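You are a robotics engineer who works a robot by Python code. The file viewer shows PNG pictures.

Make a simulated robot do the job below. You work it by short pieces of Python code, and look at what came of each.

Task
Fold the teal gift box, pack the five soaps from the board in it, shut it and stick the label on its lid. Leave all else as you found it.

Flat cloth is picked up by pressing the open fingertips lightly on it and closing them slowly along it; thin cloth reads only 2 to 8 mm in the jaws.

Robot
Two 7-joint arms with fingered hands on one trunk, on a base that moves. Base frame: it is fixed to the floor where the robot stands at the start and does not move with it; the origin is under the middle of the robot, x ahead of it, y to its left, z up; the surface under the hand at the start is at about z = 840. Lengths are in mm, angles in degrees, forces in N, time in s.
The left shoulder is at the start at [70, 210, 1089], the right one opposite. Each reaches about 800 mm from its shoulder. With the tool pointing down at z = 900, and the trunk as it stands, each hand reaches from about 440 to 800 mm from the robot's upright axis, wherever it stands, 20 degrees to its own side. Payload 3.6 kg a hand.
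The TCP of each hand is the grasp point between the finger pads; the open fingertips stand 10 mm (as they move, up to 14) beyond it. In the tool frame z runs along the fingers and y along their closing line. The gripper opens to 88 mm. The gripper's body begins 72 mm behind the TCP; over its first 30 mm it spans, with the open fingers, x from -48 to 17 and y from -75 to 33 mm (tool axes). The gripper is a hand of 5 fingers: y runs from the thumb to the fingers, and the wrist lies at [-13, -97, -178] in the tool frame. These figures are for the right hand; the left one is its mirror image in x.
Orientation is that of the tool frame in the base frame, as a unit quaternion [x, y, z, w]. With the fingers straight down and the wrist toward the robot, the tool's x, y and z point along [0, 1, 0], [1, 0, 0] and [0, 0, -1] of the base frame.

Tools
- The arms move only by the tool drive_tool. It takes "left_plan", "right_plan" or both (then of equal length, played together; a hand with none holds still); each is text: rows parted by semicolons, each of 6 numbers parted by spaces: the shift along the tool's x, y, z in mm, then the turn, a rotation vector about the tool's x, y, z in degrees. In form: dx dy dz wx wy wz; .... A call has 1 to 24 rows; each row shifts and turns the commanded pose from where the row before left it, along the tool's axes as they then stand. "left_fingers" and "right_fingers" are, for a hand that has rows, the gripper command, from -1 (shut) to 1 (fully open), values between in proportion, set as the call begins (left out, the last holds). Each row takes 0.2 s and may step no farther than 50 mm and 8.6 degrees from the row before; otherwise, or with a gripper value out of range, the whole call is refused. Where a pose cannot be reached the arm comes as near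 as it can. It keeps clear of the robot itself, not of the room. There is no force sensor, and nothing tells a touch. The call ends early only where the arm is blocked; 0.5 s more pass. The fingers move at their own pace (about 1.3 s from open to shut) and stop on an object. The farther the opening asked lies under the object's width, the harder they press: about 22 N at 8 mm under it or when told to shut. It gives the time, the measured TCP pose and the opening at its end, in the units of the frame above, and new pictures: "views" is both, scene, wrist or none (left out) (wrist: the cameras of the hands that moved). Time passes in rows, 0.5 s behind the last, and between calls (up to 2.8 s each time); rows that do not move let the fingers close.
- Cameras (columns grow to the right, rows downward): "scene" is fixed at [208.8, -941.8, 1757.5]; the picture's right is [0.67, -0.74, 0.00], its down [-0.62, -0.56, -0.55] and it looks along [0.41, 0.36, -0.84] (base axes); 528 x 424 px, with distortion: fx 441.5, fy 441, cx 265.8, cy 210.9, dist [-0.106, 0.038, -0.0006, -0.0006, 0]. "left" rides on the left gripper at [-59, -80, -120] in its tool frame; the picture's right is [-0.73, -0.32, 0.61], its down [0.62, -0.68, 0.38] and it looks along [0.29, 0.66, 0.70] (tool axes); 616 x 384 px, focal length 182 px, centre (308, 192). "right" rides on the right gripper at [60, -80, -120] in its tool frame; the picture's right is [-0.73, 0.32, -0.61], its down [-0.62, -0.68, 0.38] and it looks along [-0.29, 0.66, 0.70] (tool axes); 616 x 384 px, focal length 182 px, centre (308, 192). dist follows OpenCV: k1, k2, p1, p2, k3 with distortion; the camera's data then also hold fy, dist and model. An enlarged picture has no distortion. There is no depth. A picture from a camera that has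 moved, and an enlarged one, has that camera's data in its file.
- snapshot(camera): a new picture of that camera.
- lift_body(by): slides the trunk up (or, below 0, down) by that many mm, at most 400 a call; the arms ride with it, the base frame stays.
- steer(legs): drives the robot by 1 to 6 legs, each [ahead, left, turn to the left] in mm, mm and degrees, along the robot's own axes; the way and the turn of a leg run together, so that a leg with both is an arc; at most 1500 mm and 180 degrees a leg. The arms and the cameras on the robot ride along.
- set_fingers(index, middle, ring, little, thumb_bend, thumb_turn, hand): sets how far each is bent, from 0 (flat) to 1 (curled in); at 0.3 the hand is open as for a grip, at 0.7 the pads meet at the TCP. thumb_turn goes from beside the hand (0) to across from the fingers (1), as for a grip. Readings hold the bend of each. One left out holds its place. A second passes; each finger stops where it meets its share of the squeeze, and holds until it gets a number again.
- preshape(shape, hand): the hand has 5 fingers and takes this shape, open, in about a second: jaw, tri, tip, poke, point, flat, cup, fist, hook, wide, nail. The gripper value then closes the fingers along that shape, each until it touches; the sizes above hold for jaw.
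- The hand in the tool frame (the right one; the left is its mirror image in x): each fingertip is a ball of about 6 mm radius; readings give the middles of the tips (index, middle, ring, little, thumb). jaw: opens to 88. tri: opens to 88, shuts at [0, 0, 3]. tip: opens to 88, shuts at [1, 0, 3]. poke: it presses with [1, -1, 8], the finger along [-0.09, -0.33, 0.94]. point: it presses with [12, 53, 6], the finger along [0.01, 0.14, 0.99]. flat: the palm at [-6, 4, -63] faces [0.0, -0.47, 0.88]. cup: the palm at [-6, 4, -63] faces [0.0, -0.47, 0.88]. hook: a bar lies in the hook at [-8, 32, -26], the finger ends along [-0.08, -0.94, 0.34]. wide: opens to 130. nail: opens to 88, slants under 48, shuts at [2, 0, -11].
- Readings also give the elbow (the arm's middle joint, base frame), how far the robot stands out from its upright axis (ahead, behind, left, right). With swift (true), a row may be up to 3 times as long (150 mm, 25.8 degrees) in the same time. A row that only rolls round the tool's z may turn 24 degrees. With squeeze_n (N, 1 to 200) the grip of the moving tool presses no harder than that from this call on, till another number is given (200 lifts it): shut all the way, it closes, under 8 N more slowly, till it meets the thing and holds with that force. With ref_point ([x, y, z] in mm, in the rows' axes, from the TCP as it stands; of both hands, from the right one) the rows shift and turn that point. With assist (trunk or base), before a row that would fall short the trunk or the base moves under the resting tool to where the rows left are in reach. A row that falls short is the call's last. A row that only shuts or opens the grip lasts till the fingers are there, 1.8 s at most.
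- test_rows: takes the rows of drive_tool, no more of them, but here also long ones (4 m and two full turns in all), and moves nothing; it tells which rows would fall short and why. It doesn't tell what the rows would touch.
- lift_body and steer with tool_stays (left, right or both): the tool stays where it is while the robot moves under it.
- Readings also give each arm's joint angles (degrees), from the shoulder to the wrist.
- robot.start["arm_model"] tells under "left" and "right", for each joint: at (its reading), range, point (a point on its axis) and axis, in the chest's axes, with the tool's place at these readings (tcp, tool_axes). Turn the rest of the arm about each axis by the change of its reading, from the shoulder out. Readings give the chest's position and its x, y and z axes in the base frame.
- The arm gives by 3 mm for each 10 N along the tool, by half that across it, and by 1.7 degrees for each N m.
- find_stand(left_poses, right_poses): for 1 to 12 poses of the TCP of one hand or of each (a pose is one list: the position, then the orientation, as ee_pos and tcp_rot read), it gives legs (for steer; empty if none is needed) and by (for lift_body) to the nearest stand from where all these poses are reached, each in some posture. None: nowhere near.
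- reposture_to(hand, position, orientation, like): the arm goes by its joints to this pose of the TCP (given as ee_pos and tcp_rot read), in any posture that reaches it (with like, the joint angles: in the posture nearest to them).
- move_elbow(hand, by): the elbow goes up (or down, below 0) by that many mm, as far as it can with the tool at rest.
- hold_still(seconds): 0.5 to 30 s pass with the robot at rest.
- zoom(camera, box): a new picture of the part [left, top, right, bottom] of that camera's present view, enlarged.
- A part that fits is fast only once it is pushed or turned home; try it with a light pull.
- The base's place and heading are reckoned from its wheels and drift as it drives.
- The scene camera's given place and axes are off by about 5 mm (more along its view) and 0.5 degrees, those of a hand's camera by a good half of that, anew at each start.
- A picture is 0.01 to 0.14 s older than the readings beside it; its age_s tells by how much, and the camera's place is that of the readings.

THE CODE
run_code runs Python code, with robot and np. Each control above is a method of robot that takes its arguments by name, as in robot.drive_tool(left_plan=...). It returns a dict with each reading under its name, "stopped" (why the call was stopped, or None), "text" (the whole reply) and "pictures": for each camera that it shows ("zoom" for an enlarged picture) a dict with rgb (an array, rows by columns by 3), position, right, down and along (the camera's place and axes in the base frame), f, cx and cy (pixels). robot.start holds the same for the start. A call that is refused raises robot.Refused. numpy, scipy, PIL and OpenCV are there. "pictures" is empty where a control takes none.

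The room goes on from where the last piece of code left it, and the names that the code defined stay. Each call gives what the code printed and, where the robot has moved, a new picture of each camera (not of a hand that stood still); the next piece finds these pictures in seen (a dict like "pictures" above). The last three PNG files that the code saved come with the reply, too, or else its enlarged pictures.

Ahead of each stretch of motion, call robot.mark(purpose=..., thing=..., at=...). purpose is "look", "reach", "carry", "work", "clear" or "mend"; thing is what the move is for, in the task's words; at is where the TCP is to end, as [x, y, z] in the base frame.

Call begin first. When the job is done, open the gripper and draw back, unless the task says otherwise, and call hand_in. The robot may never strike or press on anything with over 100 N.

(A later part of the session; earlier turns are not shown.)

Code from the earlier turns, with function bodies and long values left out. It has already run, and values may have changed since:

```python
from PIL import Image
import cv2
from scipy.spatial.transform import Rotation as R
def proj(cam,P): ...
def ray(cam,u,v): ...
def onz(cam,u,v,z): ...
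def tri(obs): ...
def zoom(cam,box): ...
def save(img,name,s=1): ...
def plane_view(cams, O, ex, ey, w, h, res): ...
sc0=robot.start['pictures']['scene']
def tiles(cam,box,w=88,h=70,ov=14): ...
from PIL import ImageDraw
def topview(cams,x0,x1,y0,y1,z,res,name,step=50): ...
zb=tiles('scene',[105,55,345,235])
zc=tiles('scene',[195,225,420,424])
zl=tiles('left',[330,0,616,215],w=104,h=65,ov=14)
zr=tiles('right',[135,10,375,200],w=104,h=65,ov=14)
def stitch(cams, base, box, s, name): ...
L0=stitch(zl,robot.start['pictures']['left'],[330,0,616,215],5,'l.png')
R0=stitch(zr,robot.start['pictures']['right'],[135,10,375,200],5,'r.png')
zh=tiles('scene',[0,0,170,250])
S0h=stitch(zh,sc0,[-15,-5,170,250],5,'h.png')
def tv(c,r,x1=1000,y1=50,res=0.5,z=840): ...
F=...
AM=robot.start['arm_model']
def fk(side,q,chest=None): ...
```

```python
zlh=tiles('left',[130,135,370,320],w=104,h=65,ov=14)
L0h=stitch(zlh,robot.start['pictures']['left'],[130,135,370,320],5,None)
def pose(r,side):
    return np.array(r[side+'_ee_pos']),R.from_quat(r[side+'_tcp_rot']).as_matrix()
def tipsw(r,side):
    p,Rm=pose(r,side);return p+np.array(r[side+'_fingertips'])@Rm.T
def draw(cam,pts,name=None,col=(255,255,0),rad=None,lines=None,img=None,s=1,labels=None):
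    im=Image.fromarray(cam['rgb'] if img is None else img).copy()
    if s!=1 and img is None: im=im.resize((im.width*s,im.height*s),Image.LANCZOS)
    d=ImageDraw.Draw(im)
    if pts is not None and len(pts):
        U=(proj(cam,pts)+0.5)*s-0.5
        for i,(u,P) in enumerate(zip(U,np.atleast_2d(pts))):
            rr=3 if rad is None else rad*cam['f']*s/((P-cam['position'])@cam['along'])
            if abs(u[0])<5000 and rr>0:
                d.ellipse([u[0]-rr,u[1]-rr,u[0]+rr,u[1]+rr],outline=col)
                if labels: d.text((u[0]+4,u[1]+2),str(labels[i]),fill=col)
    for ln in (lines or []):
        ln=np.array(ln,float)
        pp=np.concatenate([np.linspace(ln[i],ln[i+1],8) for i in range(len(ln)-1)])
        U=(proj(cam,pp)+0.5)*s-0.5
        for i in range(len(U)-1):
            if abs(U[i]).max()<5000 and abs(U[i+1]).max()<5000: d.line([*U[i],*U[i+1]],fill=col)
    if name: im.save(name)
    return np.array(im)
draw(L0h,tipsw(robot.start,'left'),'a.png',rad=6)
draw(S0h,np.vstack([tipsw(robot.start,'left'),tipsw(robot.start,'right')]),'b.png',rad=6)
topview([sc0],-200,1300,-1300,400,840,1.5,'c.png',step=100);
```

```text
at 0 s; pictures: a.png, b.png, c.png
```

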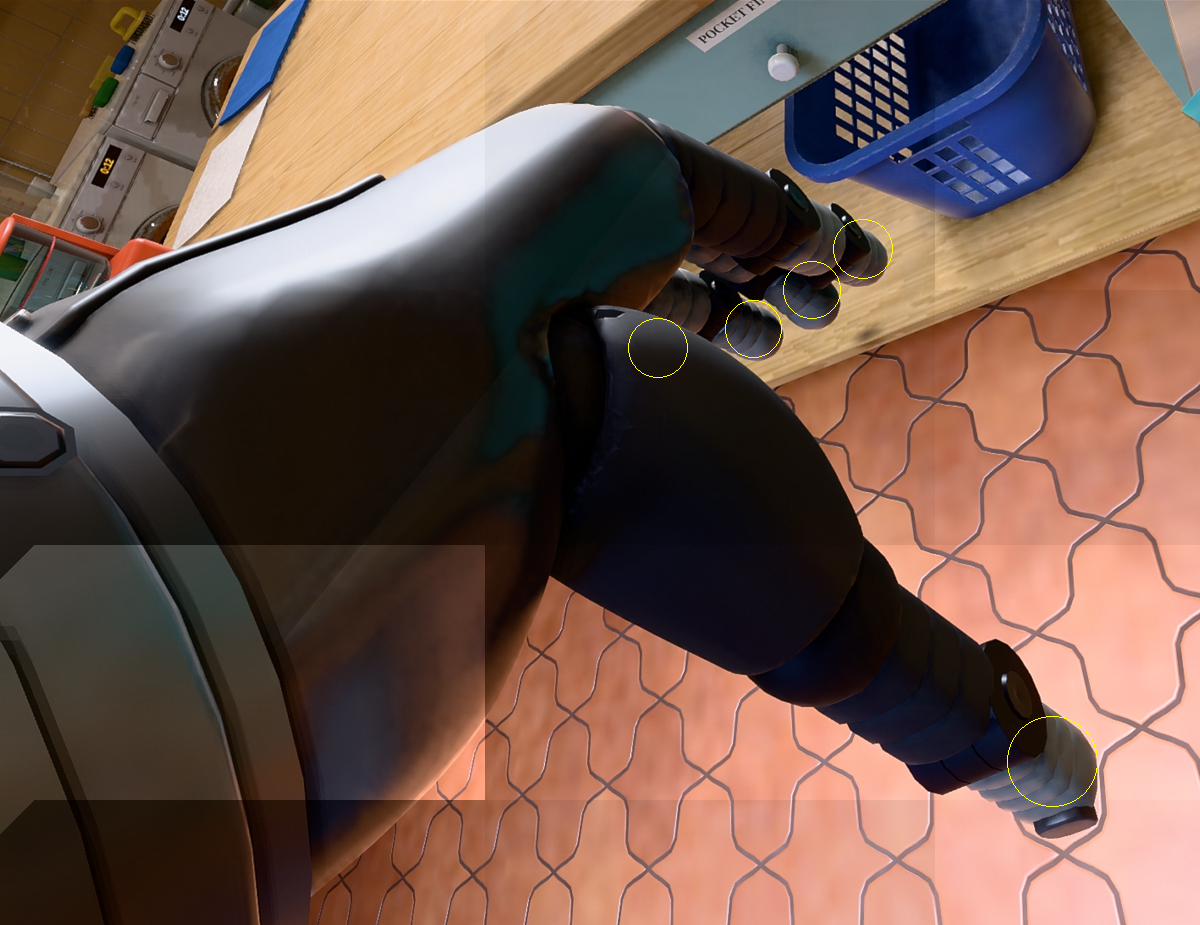

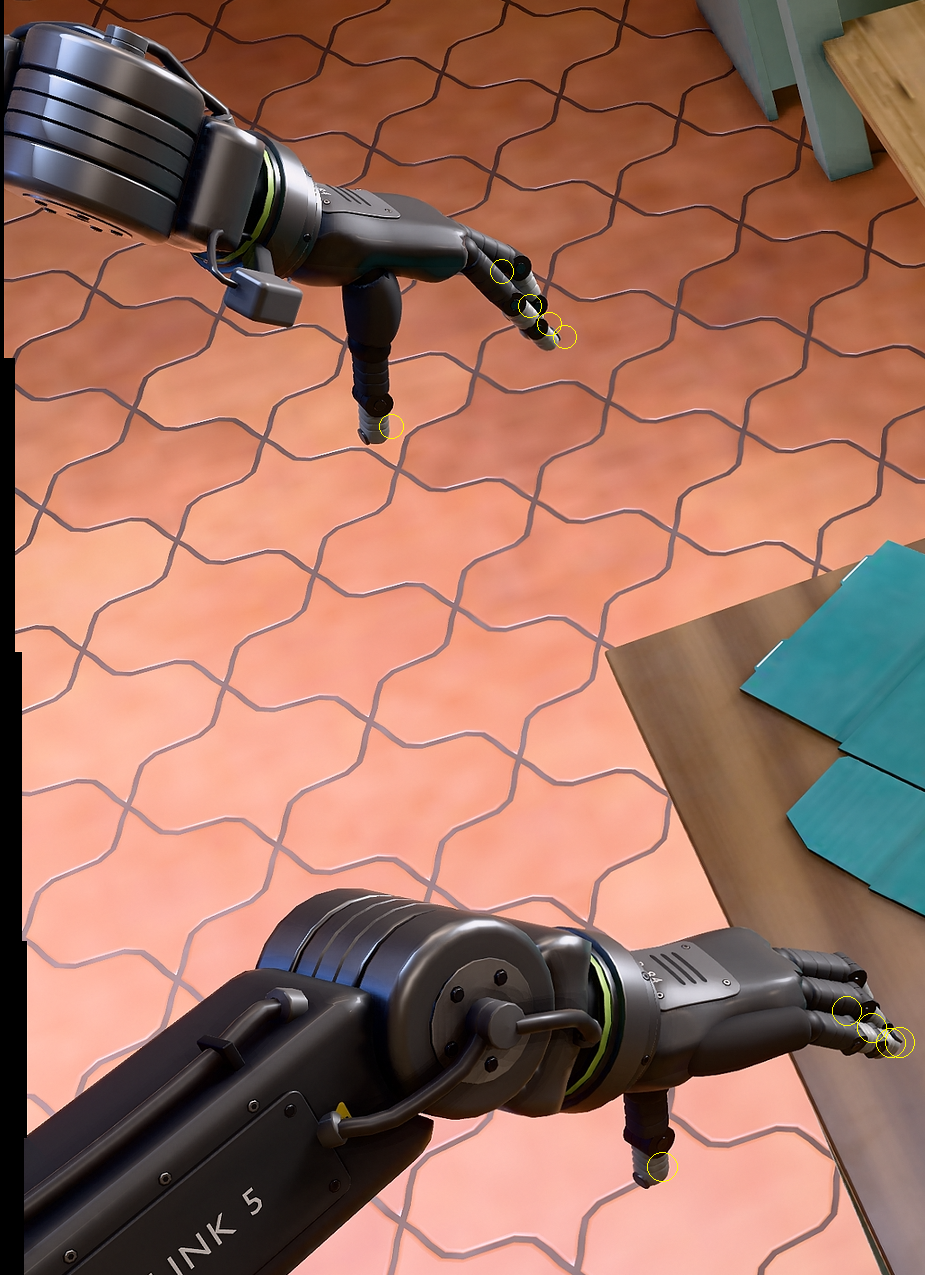

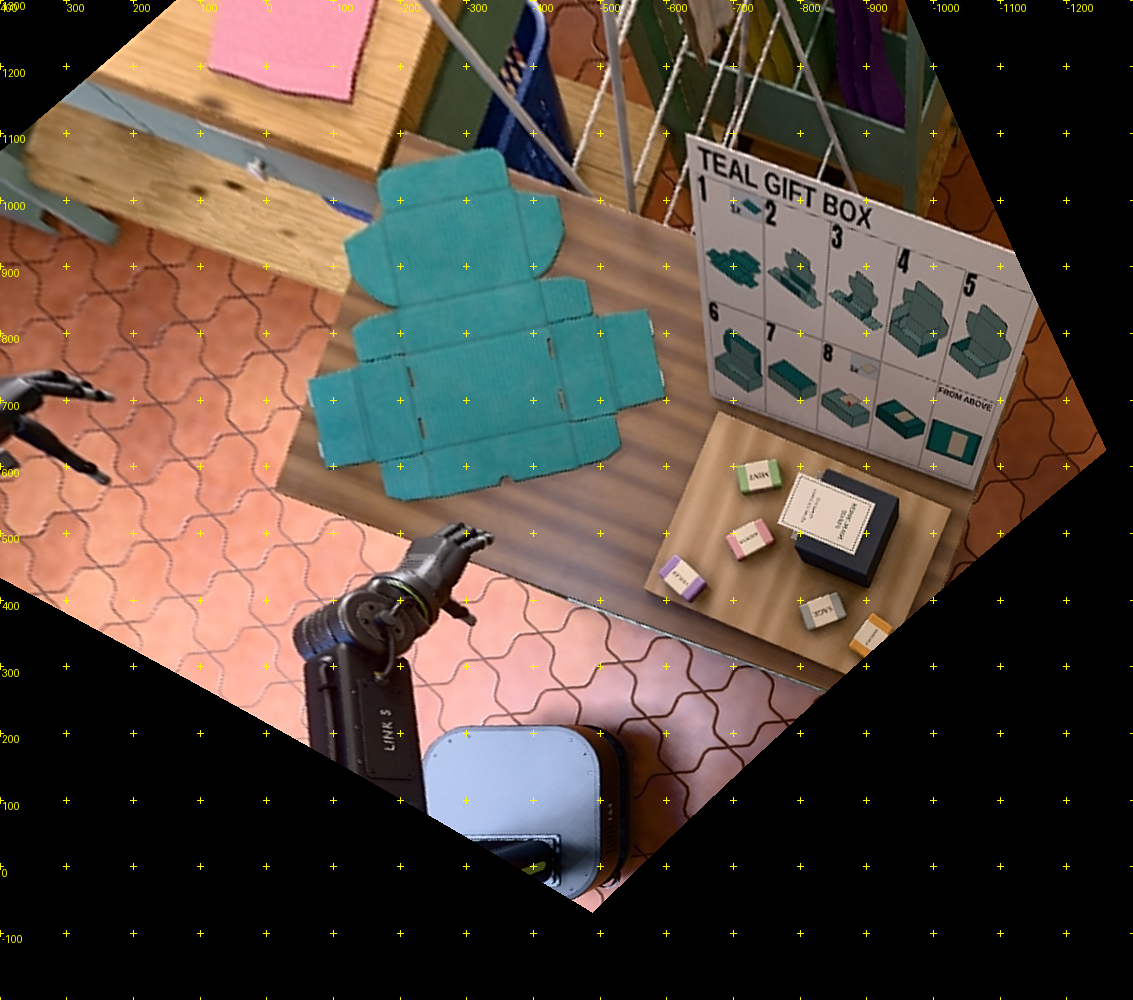

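```python
from scipy.optimize import least_squares
def adj(cam,x):
    c=dict(cam);Q=R.from_rotvec(np.radians(x[3:6])).as_matrix()
    c['position']=cam['position']+x[:3]
    for k in ('right','down','along'): c[k]=Q@cam[k]
    return c
def adjh(cam,x): # correction in camera's own axes
    M=np.array([cam['right'],cam['down'],cam['along']]).T
    return adj(cam,np.r_[M@x[:3],M@x[3:6]])
keys=list(F);P0=np.array([tv(*F[k][2]) for k in keys])
tl_=tipsw(robot.start,'left');tr_=tipsw(robot.start,'right')
def res(x):
    S=adj(sc0,x[:6]);Sh=adj(S0h,x[:6]);L=adjh(L0,x[6:12]);Rr=adjh(R0,x[12:18]);z=x[18];P=np.c_[x[19:].reshape(-1,2),np.full(len(keys),z)]
    r=[x[:3]/5,x[3:6]/0.4,x[6:9]/2,x[9:12]/0.25,x[12:15]/2,x[15:18]/0.25]
    for i,k in enumerate(keys):
        l,rr,t=F[k]
        r+= [(proj(L,P[i])[0]-l)/1.5,(proj(Rr,P[i])[0]-rr)/1.5,(proj(S,P[i])[0]-proj(sc0,tv(*t))[0])/0.3]
    for T,u in ((tl_[4],(374,432)),(tl_[0],(548,338)),(tr_[4],(651,1170)),(tr_[0],(888,1044))): r.append((proj(Sh,T)[0]-u)/3)
    r.append((proj(adjh(L0h,x[6:12]),tl_[4])[0]-(1050,770))/10)
    return np.concatenate(r)
o=least_squares(res,np.r_[np.zeros(18),842,P0[:,:2].ravel()]);print(o.x[:19].round(2),o.cost)
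XS=o.x[:6].copy();XL=o.x[6:12].copy();XR=o.x[12:18].copy();ZC=o.x[18]
S=adj(sc0,XS);L=adjh(L0,XL);Rr=adjh(R0,XR)
def re(t,z,**k): return onz(S,*proj(sc0,tv(*t,**k))[0],z)
c0=re((124,872),ZC-3);c1=re((905,1155),ZC-3);c2=re((445,0),ZC-3)
print(c0,c1,c2,np.degrees(np.arctan2(*(c1-c0)[[1,0]]))+90,np.degrees(np.arctan2(*(c2-c0)[[1,0]])))
cs=np.array([re(t,ZC) for t in ((574,757),(1012,665),(950,375),(513,465))]);print(cs.round(1),cs.mean(0))
print('sewing corner',tri([(Rr,768,167),(S,*proj(sc0,tv(383,172,x1=1300,y1=400,res=1.5))[0])]))
cb=cs.mean(0);e=(cs[0]+cs[3]-cs[1]-cs[2]);e/=np.linalg.norm(e);psi0=np.degrees(np.arctan2(e[1],e[0]))-90;print(psi0)
def frameview(cams,O,psi,X0,X1,Y0,Y1,Z,res,name,step=25):
    ex=np.array([np.cos(np.radians(psi)),np.sin(np.radians(psi)),0]);ey=np.array([-ex[1],ex[0],0])
    img=plane_view(cams,np.array(O)+X1*ex+Y1*ey+[0,0,Z],-ey,-ex,Y1-Y0,X1-X0,res)
    im=Image.fromarray(img);d=ImageDraw.Draw(im)
    for x in range(int(np.ceil(X0/step))*step,int(X1)+1,step):
        r=(X1-x)/res; d.text((2,r),str(x),fill=(255,255,0))
        for y in range(int(np.ceil(Y0/step))*step,int(Y1)+1,step):
            c=(Y1-y)/res; d.line([c-2,r,c+2,r],fill=(255,255,0)); d.line([c,r-2,c,r+2],fill=(255,255,0))
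    for y in range(int(np.ceil(Y0/step))*step,int(Y1)+1,step):
        d.text(((Y1-y)/res,2),str(y),fill=(255,255,0))
    if name: im.save(name)
    return img
blank_img=frameview([adj(c,XS) for c in zb],cb,psi0,-160,370,-280,280,0,0.4,'a.png')
```

```text
[-3.9000e+00  2.0800e+01 -5.9700e+00 -3.5000e-01 -1.4000e-01 -7.8000e-01
 -3.4000e-01 -1.4500e+00 -2.0800e+00 -2.2000e-01  1.0000e-01 -3.0000e-02
 -1.6400e+00 -6.1800e+00 -6.1000e-01 -2.1000e-01 -2.8000e-01  2.3000e-01
  8.4781e+02] 168.2550090090959
[568.67900265 -17.19825994 844.80667362] [ 424.82818397 -398.05923783  844.80667362] [ 996.91216177 -179.12411075  844.80667362] -20.69150179328402 -20.71288040771972
[[ 621.5 -240.3  847.8]
 [ 664.4 -455.1  847.8]
 [ 807.5 -426.5  847.8]
 [ 765.3 -212.2  847.8]] [ 714.68777042 -333.50483214  847.80667362]
sewing corner (array([1046.27677579, -172.72683595,  838.18547239]), [array([0.7, 4.8]), array([-0.4, -0.8])])
11.222776924822199
at 0 s; pictures: a.png
```

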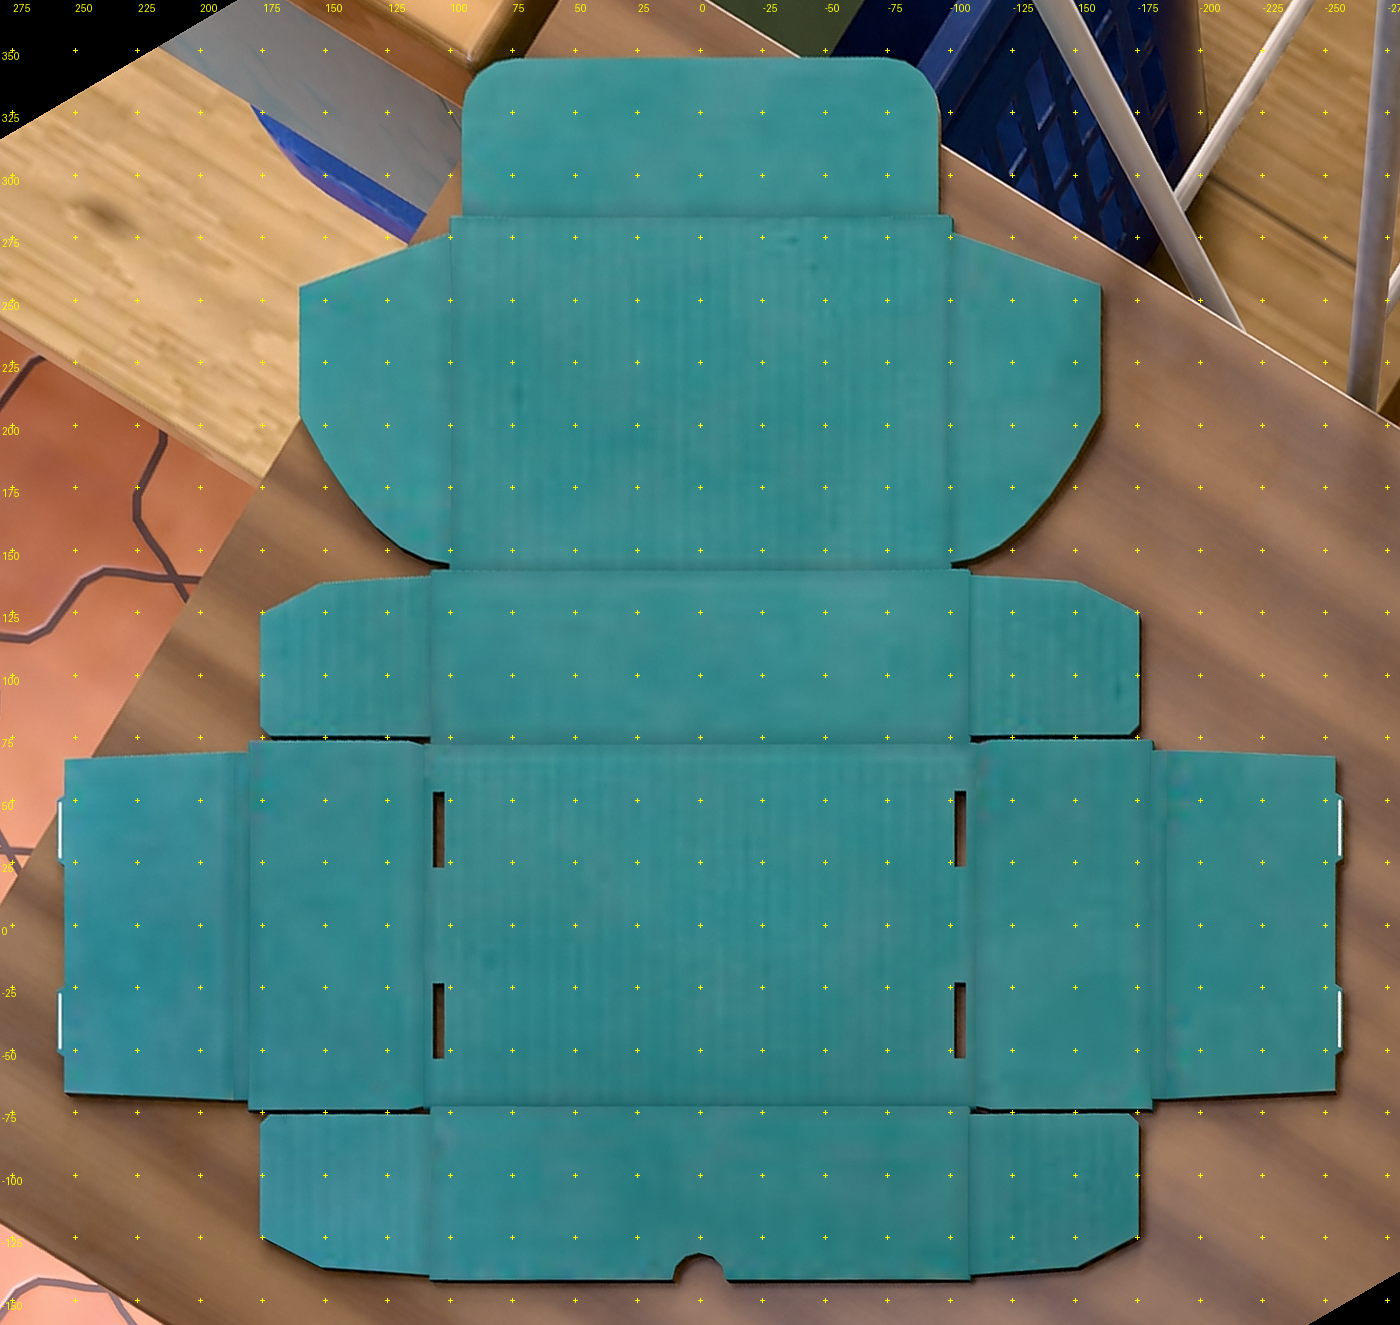

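```python
np.set_printoptions(suppress=True,linewidth=160,precision=2)
r_=res(o.x);print(r_[:18]);print(r_[18:78].reshape(-1,6));print(r_[78:])
# check zoom vs. base picture consistency
def shiftcheck(base,zz):
    H,W=zz['rgb'].shape[:2]
    v=stitch([base],zz,[0,0,W,H],1,None)['rgb']
    a=cv2.GaussianBlur(cv2.cvtColor(zz['rgb'],cv2.COLOR_RGB2GRAY).astype(np.float32),(0,0),4);b=cv2.cvtColor(v,cv2.COLOR_RGB2GRAY).astype(np.float32)
    M=np.eye(2,3,dtype=np.float32)
    try:
        cc,M=cv2.findTransformECC(a,b,M,cv2.MOTION_TRANSLATION);return round(cc,2),M[:,2]
    except Exception as e: return None
for zz in zb[:12]: print(zz['f'],zz['cx'],zz['cy'],shiftcheck(sc0,zz))
for zz in zl[:8]: print(zz['f'],zz['cx'],zz['cy'],shiftcheck(robot.start['pictures']['left'],zz))
```

```text
[-0.78  4.16 -1.19 -0.88 -0.34 -1.94 -0.17 -0.73 -1.04 -0.86  0.4  -0.12 -0.82 -3.09 -0.3  -0.83 -1.12  0.91]
[[-0.33  1.37  0.8   0.53  0.27 -0.12]
 [-0.41 -0.8  -0.78  0.7  -0.2  -0.09]
 [ 0.23 -0.28 -0.12 -1.09  0.27  0.8 ]
 [-0.07  0.32 -0.11 -0.11  0.96  0.74]
 [ 0.5  -1.42 -1.39 -2.21  0.13  0.18]
 [ 0.19  0.13 -0.04  0.    0.09 -0.22]
 [ 0.15 -0.77 -0.58 -0.29 -0.05 -0.09]
 [ 0.75 -0.9  -0.43 -1.67  0.06 -0.23]
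 [-1.06  2.76  3.01  3.38 -0.9   0.18]
 [-0.21 -0.26 -0.67  0.64  0.16 -0.2 ]]
[  1.54  -0.27   2.01   0.22   6.01   4.74 -11.4   -6.8   -0.02  -0.99]
2544.5 949.8 922.7 (0.98, array([-1.82, -1.81], dtype=float32))
2571.2 953.2 596.2 (0.99, array([-1.93, -2.16], dtype=float32))
2585.9 955.1 265.0 (0.99, array([-2.13, -2.18], dtype=float32))
2596.7 519.6 932.7 (0.99, array([-2.14, -1.91], dtype=float32))
2626.2 520.7 601.3 (0.88, array([-3.01, -2.96], dtype=float32))
2636.5 520.7 265.8 (0.95, array([-2.01, -3.34], dtype=float32))
2599.8 77.1 933.3 (0.98, array([-2.25, -2.44], dtype=float32))
2626.2 76.5 601.3 (0.93, array([-2.11, -3.15], dtype=float32))
2639.0 76.4 265.8 (0.94, array([-2.09, -2.62], dtype=float32))
2549.3 -355.5 923.8 (0.97, array([-1.99, -2.06], dtype=float32))
2576.1 -358.2 596.6 (0.96, array([-2.19, -2.06], dtype=float32))
2593.4 -360.5 265.2 (0.98, array([-2.12, -2.18], dtype=float32))
1072.0 -129.2 1134.3 (0.98, array([-3.23, -2.55], dtype=float32))
1072.0 -129.2 833.0 (0.96, array([-3.84, -3.21], dtype=float32))
1072.0 -129.2 531.7 (0.97, array([-3.3 , -3.06], dtype=float32))
1072.0 -129.2 230.4 (0.96, array([-3.24, -2.61], dtype=float32))
1072.0 -660.9 1134.3 (0.74, array([-6.39,  1.44], dtype=float32))
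1072.0 -660.9 833.0 (0.83, array([-2.5 , -3.34], dtype=float32))
1072.0 -660.9 531.7 (0.9, array([-5.1, -3.8], dtype=float32))
1072.0 -660.9 230.4 (0.93, array([-3.22, -2.39], dtype=float32))
at 0 s; pictures: none, as the robot has not moved
```

```python
keys=[k for k in F if k!='s1'];P0=np.array([tv(*F[k][2]) for k in keys])
def res(x):
    S=adj(sc0,x[:6]);Sh=adj(S0h,x[:6]);L=adjh(L0,x[6:12]);Rr=adjh(R0,x[12:18]);z=x[18];P=np.c_[x[19:].reshape(-1,2),np.full(len(keys),z)]
    r=[x[:3]/4,x[3:6]/0.35,x[6:9]/2,x[9:12]/0.2,x[12:15]/2,x[15:18]/0.2]
    for i,k in enumerate(keys):
        l,rr,t=F[k]
        r+= [(proj(L,P[i])[0]-l-.5)/1.5,(proj(Rr,P[i])[0]-rr-.5)/1.5,(proj(S,P[i])[0]-proj(sc0,tv(*t))[0])/0.3]
    for T,u in ((tl_[4],(374,432)),(tl_[0],(548,338)),(tr_[4],(651,1170))): r.append((proj(Sh,T)[0]-u)/3)
    return np.concatenate(r)
o=least_squares(res,np.r_[np.zeros(18),842,P0[:,:2].ravel()]);print(o.x[:19].round(2),o.cost)
XS=o.x[:6].copy();XL=o.x[6:12].copy();XR=o.x[12:18].copy();ZC=o.x[18]
S=adj(sc0,XS);L=adjh(L0,XL);Rr=adjh(R0,XR)
c0=re((124,872),ZC-3);c1=re((905,1155),ZC-3);c2=re((445,0),ZC-3)
print(c0,c1,c2,np.degrees(np.arctan2(*(c1-c0)[[1,0]]))+90,np.degrees(np.arctan2(*(c2-c0)[[1,0]])))
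cs=np.array([re(t,ZC) for t in ((574,757),(1012,665),(950,375),(513,465))]);print(cs.round(1),cs.mean(0))
cb=cs.mean(0);e=(cs[0]+cs[3]-cs[1]-cs[2]);e/=np.linalg.norm(e);psi0=np.degrees(np.arctan2(e[1],e[0]))-90;print(psi0)
blank_img=frameview([adj(c,XS) for c in zb],cb,psi0,-160,370,-280,280,0,0.4,'a.png')
# robot base outline, to see how far it stands out
zz=tiles('scene',[0,250,130,424]);frameview([adj(c,XS) for c in zz],[0,0,0],0,-300,450,-400,400,150,1,'b.png',step=50);
```

```text
[ -0.28  -1.15   1.41  -0.07   0.04  -0.45  -0.44  -1.32  -1.15  -0.17   0.11  -0.21  -0.74  -2.87   1.45  -0.13  -0.09   0.07 842.46] 11.81620112594384
[570.68 -16.39 839.46] [ 426.14 -405.73  839.46] [1005.64 -180.46  839.46] -20.366940784788298 -20.667160113409434
[[ 625.2 -244.1  842.5]
 [ 669.5 -462.8  842.5]
 [ 814.3 -433.1  842.5]
 [ 771.  -214.9  842.5]] [ 720.01 -338.73  842.46]
11.34049247435047
at 0 s; pictures: a.png, b.png
```

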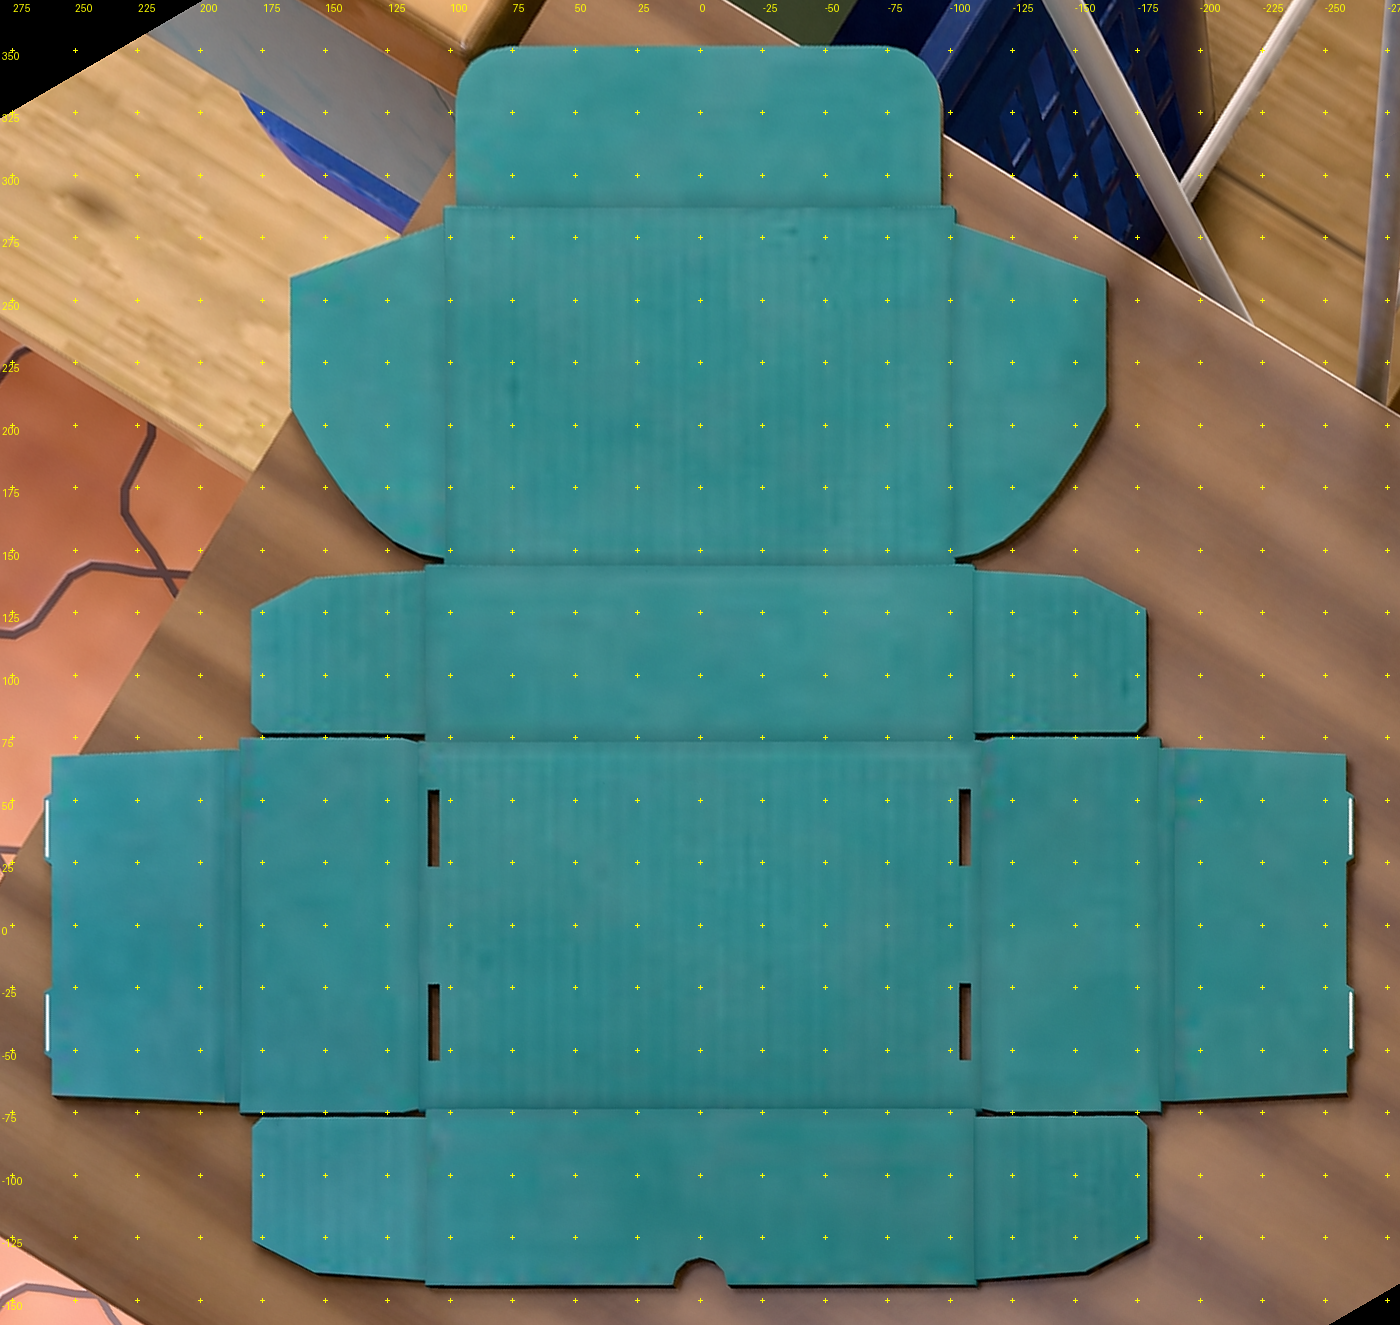

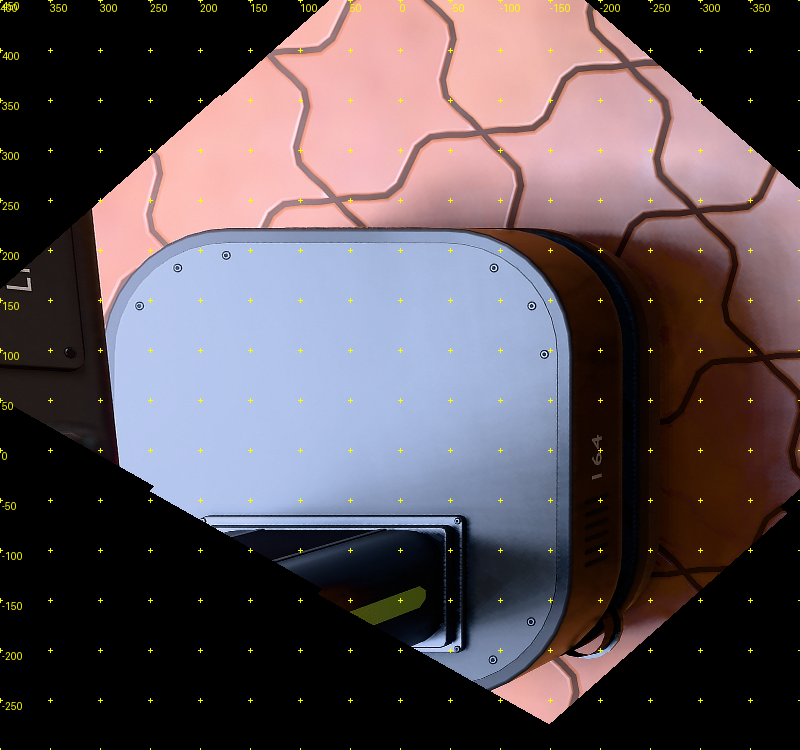

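```python
R0n=np.array([[0,1,0],[1,0,0],[0,0,-1.]]).T
def rot(ax,a): return R.from_euler(ax,a,degrees=True).as_matrix()
def ori(yaw,pitch=0,roll=0): return rot('z',yaw)@rot('x',roll)@rot('y',-pitch)@R0n
def ik(side,p,Rt,q0,iters=60,free=True):
    lo,hi=np.array(AM[side]['range']).T;q=np.array(q0,float)
    for it in range(iters):
        pp,Rr_,pts,axs=fk(side,q)
        e=np.r_[p-pp,200*R.from_matrix(Rt@Rr_.T).as_rotvec()]
        if np.abs(e).max()<0.3: break
        J=np.vstack([np.cross(axs,pp-pts).T,200*axs.T])
        act=np.ones(7)
        for _ in range(2):
            Ja=J*act;dq=np.degrees(Ja.T@np.linalg.solve(Ja@Ja.T+100*np.eye(6),e))
            bad=((q<=lo)&(dq<0))|((q>=hi)&(dq>0))
            if not bad.any():break
            act[bad]=0
        q=np.clip(q+dq*min(1,20/max(1e-6,np.abs(dq).max())),lo,hi)
    return q,np.abs(e).max()
def best(side,p,Rt,seeds=None):
    lo,hi=np.array(AM[side]['range']).T;out=None
    for q0 in seeds or ([40,30,-30,90,0,0,0],[60,70,-60,90,60,-40,0],[80,50,-80,90,70,-60,60],[30,60,-20,110,90,-40,-40],[60,40,-60,90,-60,40,-60]):
        q,e=ik(side,p,Rt,q0)
        if e<1:
            m=np.minimum(q-lo,hi-q).min()
            if out is None or m>out[0]: out=(m,q)
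    return out
def mir(side,v): return np.array([-v[0],v[1],v[2]],float) if side=='left' else np.array(v,float)
PT=[12,53,6];FL=[12,89,-16]
KP=[('L drag0','left',(150-24,-103+38,9),ori(-58),[0,0,0]),('L drag1','left',(0,45,9),ori(-90),[0,0,0]),
('R front0','right',(-135,-60,-15),ori(60),FL),('R front1','right',(-55,-60,45),ori(60),FL),
('R hold','right',(-10,-45,9),ori(90,0,-25),[0,0,0]),
('L wing','left',(225,155,-12),ori(-70,10),FL),('L lid45','left',(180,90,100),ori(-80,15),FL),('L back','left',(75,95,55),ori(-100,0,20),FL),
('L back2','left',(80,95,55),ori(-90,0,-15),PT),
('L ear','left',(80,170,40),ori(-90,0),FL),('L earF','left',(-85,170,40),ori(-60,0),FL),
('L side0','left',(0,255,-12),ori(-90,0),FL),('L side1','left',(0,110,25),ori(-90),[0,0,0]),('L side2','left',(0,160,125),ori(-90),[0,0,0]),
('R side0','right',(0,-265,6),ori(90,20),[0,-30,0]),('R side1','right',(0,-110,25),ori(90),[0,0,0]),('R ear','right',(80,-170,40),ori(90,0),FL),
('R lidtop','right',(90,-30,270),ori(30,30),[0,0,0]),('R lidshut','right',(-70,-30,75),ori(45,0),[0,0,0])]
for dist in (400,450,500):
  for up in (0,120,220):
    row=[]
    for n,s,P,Rt,tip in KP:
        p=np.array(P,float)-Rt@mir(s,tip)+[dist,0,842-1088-up]
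        b=best(s,p,Rt);row.append('%s:%s'%(n,'--' if b is None else int(b[0])))
    print(dist,up,' '.join(row))
```

```text
400 0 L drag0:28 L drag1:25 R front0:-- R front1:-- R hold:7 L wing:19 L lid45:14 L back:29 L back2:10 L ear:12 L earF:-- L side0:14 L side1:23 L side2:13 R side0:23 R side1:23 R ear:12 R lidtop:15 R lidshut:--
400 120 L drag0:39 L drag1:35 R front0:2 R front1:4 R hold:19 L wing:20 L lid45:20 L back:42 L back2:21 L ear:24 L earF:7 L side0:27 L side1:31 L side2:24 R side0:30 R side1:31 R ear:24 R lidtop:10 R lidshut:2
400 220 L drag0:33 L drag1:46 R front0:22 R front1:19 R hold:35 L wing:-- L lid45:20 L back:41 L back2:11 L ear:30 L earF:22 L side0:32 L side1:44 L side2:32 R side0:30 R side1:44 R ear:30 R lidtop:13 R lidshut:15
450 0 L drag0:29 L drag1:32 R front0:-- R front1:4 R hold:18 L wing:10 L lid45:7 L back:27 L back2:4 L ear:9 L earF:5 L side0:11 L side1:30 L side2:14 R side0:20 R side1:30 R ear:9 R lidtop:21 R lidshut:6
450 120 L drag0:34 L drag1:34 R front0:8 R front1:13 R hold:28 L wing:-- L lid45:11 L back:38 L back2:4 L ear:19 L earF:14 L side0:22 L side1:30 L side2:32 R side0:25 R side1:30 R ear:19 R lidtop:21 R lidshut:11
450 220 L drag0:25 L drag1:42 R front0:27 R front1:27 R hold:44 L wing:-- L lid45:-- L back:42 L back2:4 L ear:21 L earF:29 L side0:24 L side1:38 L side2:28 R side0:26 R side1:38 R ear:21 R lidtop:24 R lidshut:23
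500 0 L drag0:28 L drag1:32 R front0:1 R front1:14 R hold:29 L wing:-- L lid45:-- L back:23 L back2:-- L ear:6 L earF:14 L side0:8 L side1:30 L side2:15 R side0:15 R side1:30 R ear:5 R lidtop:25 R lidshut:14
500 120 L drag0:24 L drag1:33 R front0:16 R front1:23 R hold:39 L wing:-- L lid45:-- L back:32 L back2:-- L ear:10 L earF:23 L side0:16 L side1:32 L side2:30 R side0:18 R side1:32 R ear:10 R lidtop:33 R lidshut:21
500 220 L drag0:-- L drag1:35 R front0:34 R front1:36 R hold:54 L wing:-- L lid45:-- L back:33 L back2:-- L ear:-- L earF:37 L side0:9 L side1:31 L side2:25 R side0:16 R side1:31 R ear:-- R lidtop:35 R lidshut:32
at 0 s; pictures: none, as the robot has not moved
```

```python
PSI_T=-20.5
ea=np.array([np.cos(np.radians(PSI_T)),np.sin(np.radians(PSI_T)),0]);eb=np.array([-ea[1],ea[0],0])
C0=np.array([570.7,-16.4,839.5])
robot.mark(purpose='reach',thing='teal gift box',at=[750,-230,1017])
r=robot.steer(legs=[[220,-2,-20.4]]);print(r['text'])
r=robot.lift_body(by=150,tool_stays='both');print(r['text'])
```

```text
t: 2.2
left_ee_pos: [752.5, -225.0, 1018.2]
left_tcp_rot: [0.82, 0.572, 0.0, -0.003]
left_opening: 87.7
left_shape: jaw
left_bend: [0.3, 0.3, 0.3, 0.3, 0.3, 0.97]
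left_fingertips: [[-6.3, 49.1, 2.2], [8.3, 50.2, 2.4], [23.2, 50.1, -0.7], [36.3, 48.4, -16.1], [-0.1, -50.4, 1.0]]
left_joint angles: [108.0, 21.0, -93.6, 93.2, 71.6, -80.9, 74.1]
left_elbow: [645.9, 115.0, 1180.5]
right_ee_pos: [444.1, -569.8, 994.6]
right_tcp_rot: [0.82, 0.572, 0.0, -0.002]
right_opening: 87.6
right_shape: jaw
right_bend: [0.3, 0.3, 0.3, 0.3, 0.3, 0.97]
right_fingertips: [[4.7, 48.8, 1.9], [-9.2, 50.6, 2.9], [-22.7, 49.9, -0.2], [-35.7, 47.6, -15.8], [0.2, -50.8, 1.3]]
right_joint angles: [31.9, 120.9, -32.8, 125.1, 99.4, -42.8, 23.0]
right_elbow: [63.3, -496.1, 1224.4]
trunk travel left (down, up): [-625.0, 315.0]
robot x, y, heading: [213.2, -36.4, -20.2]
stands out: [633.0, 267.0, 353.0, 555.0]
chest position: [215.4, -42.5, 1089.4]
chest axes: [[0.9388, -0.3446, -0.0032], [0.3446, 0.9388, 0.0015], [0.0025, -0.0025, 1.0]]
t: 5.0
left_ee_pos: [751.9, -224.1, 1017.8]
left_tcp_rot: [0.82, 0.573, 0.0, -0.002]
left_opening: 87.7
left_shape: jaw
left_bend: [0.3, 0.3, 0.3, 0.3, 0.3, 0.97]
left_fingertips: [[-6.3, 49.1, 2.2], [8.3, 50.2, 2.4], [23.2, 50.1, -0.7], [36.3, 48.4, -16.1], [-0.1, -50.4, 1.0]]
left_joint angles: [94.6, 20.9, -103.2, 96.5, 55.3, -71.4, 85.1]
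left_elbow: [658.0, 105.1, 1253.6]
right_ee_pos: [443.7, -568.2, 994.0]
right_tcp_rot: [0.82, 0.572, 0.001, -0.002]
right_opening: 87.8
right_shape: jaw
right_bend: [0.3, 0.3, 0.3, 0.3, 0.3, 0.97]
right_fingertips: [[4.7, 48.8, 1.9], [-9.2, 50.6, 2.9], [-22.7, 49.9, -0.2], [-35.7, 47.6, -15.8], [0.2, -50.8, 1.3]]
right_joint angles: [24.8, 108.7, -50.2, 126.1, 60.2, -29.7, 46.6]
right_elbow: [88.9, -537.4, 1315.8]
trunk travel left (down, up): [-775.0, 165.0]
robot x, y, heading: [213.3, -36.4, -20.2]
stands out: [632.0, 267.0, 357.0, 578.0]
chest position: [215.7, -41.7, 1238.8]
chest axes: [[0.9388, -0.3445, -0.0023], [0.3445, 0.9388, 0.0014], [0.0017, -0.0022, 1.0]]
at 5 s; pictures: scene, right, left
```

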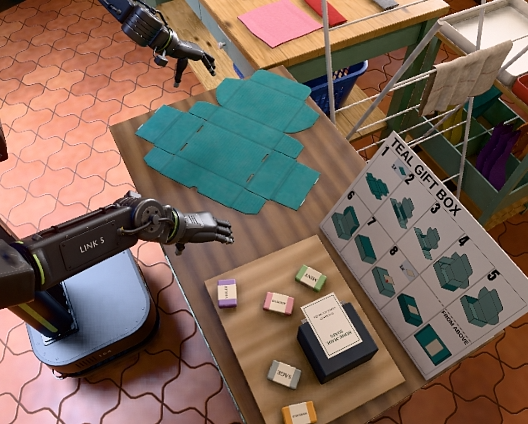

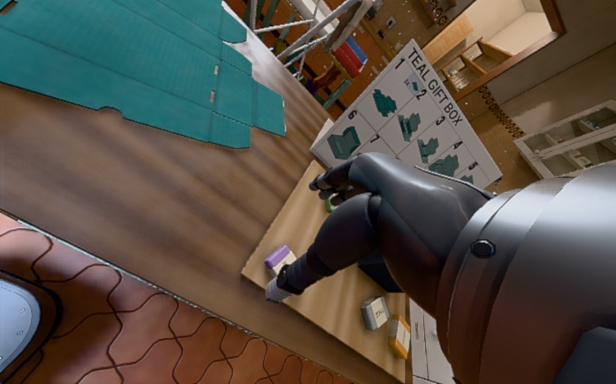

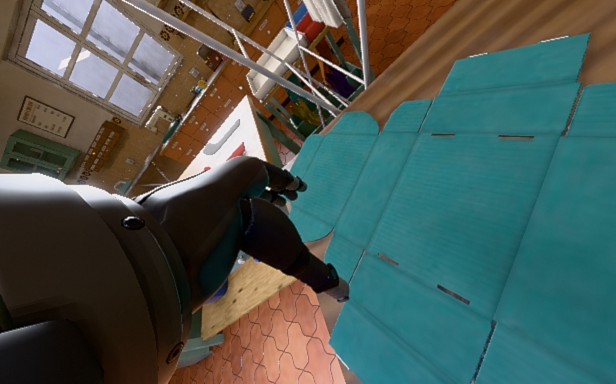

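```python
def T4(Rm=np.eye(3),p=(0,0,0)):
    A=np.eye(4);A[:3,:3]=Rm;A[:3,3]=p;return A
def hinge(p,ax,a):
    Rm=R.from_rotvec(np.array(ax,float)*np.radians(a)).as_matrix();p=np.array(p,float);return T4(Rm,p-Rm@p)
TH=2.5 # card thickness; model z=0 is the table, panels drawn on their inner face
def panels(A):
    g=lambda k:A.get(k,0);h=TH/2;out={}
    def add(n,T,pts): out[n]=(T,np.array([[x,y,TH] for x,y in pts],float))
    I=np.eye(4);add('base',I,[(-73.5,-111.5),(73.5,-111.5),(73.5,111.5),(-73.5,111.5)])
    Tf=hinge((-73.5,0,h),(0,1,0),g('f'));add('f',Tf,[(-73.5,-110),(-143.5,-110),(-143.5,110),(-73.5,110)])
    Tb=hinge((73.5,0,h),(0,-1,0),g('b'));add('b',Tb,[(73.5,-110),(144,-110),(144,110),(73.5,110)])
    Tl=Tb@hinge((144,0,h),(0,-1,0),g('lid'));add('lid',Tl,[(144,-102),(287.5,-102),(287.5,102),(144,102)])
    add('t',Tl@hinge((287.5,0,h),(0,-1,0),g('t')),[(287.5,-97),(330,-97),(346,-90),(352,-74),(352,74),(346,90),(330,97),(287.5,97)])
    for s,n in ((1,'L'),(-1,'R')):
        ax=(s,0,0)
        for q,m,T in ((-1,'f',Tf),(1,'b',Tb)):
            add('e'+m+n,T@hinge((0,s*110,h),ax,g('e'+m+n)),[(q*76.5,s*110),(q*76.5,s*175),(q*80.5,s*179),(q*126.5,s*179),(q*139,s*154),(q*142,s*110)])
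            add('slot'+m+n,I,[(q*24,s*104),(q*54,s*104),(q*54,s*108.5),(q*24,s*108.5)])
        To=hinge((0,s*111.5,h),ax,g('o'+n));add('o'+n,To,[(-75,s*111.5),(-75,s*184),(75,s*184),(75,s*111.5)])
        Ts=To@hinge((0,s*184,h),ax,g('s'+n));add('s'+n,Ts,[(-70.5,s*184),(-70.5,s*189.5),(70.5,s*189.5),(70.5,s*184)])
        add('i'+n,Ts@hinge((0,s*189.5,h),ax,g('i'+n)),[(-70.5,s*189.5),(-67.5,s*259),(-53,s*259),(-51,s*262),(-27,s*262),(-25,s*259),(25,s*259),(27,s*262),(51,s*262),(53,s*259),(67.5,s*259),(70.5,s*189.5)])
        add('w'+n,Tl@hinge((0,s*102,h),ax,g('w'+n)),[(147,s*102),(151,s*116),(162,s*131),(183,s*149),(208,s*163),(260,s*163),(281,s*102)])
    return out
BOX=dict(O=np.array([720.0,-338.7,839.8]),psi=11.34,A={})
def TB(box=None):
    box=box or BOX;return T4(rot('z',box['psi']),box['O'])
def W(P,box=None): T=TB(box);return np.array(P,float)@T[:3,:3].T+T[:3,3]
def Bx(P,box=None): T=TB(box);return (np.array(P,float)-T[:3,3])@T[:3,:3]
def boxlines(box=None):
    box=box or BOX;ls=[]
    for n,(T,p) in panels(box['A']).items():
        q=W(p@T[:3,:3].T+T[:3,3],box);ls.append(np.vstack([q,q[:1]]))
    return ls
def fix(cam,name):
    c=adj(cam,XS) if name=='scene' else adjh(cam,XL if name=='left' else XR)
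    if name!='scene' or 'dist' not in cam: c['cx']=c['cx']-0.5;c['cy']=c['cy']-0.5
    if name=='scene' and 'dist' not in cam: c['cx']+=0.5;c['cy']+=0.5
    return c
def view(name,box=None,s=None,fn=None,over=True,pts=None,rad=None):
    H,Wd=(424,528) if name=='scene' else (384,616)
    box=box or [0,0,Wd,H];w=box[2]-box[0];h=box[3]-box[1]
    s=s or min(6,1200/w,1000/h)
    tw,th=int(Wd/s),int(H/s)
    ts=tiles(name,box,w=tw,h=th,ov=10 if name=='scene' else 5)
    b=dict(ts[0]);ref=sc0 if name=='scene' else robot.start['pictures'][name]
    b.update(f=ref['f'],cx=ref['cx'],cy=ref['cy'])
    v=fix(stitch(ts,b,box,s,None),name)
    if fn: draw(v,pts,fn,lines=boxlines() if over else None,rad=rad)
    return v
V1l=view('left',[280,20,616,384],s=3,fn='a.png');V1r=view('right',[0,0,320,300],s=3.5,fn='b.png')
```

```text
at 5 s; pictures: a.png, b.png
```

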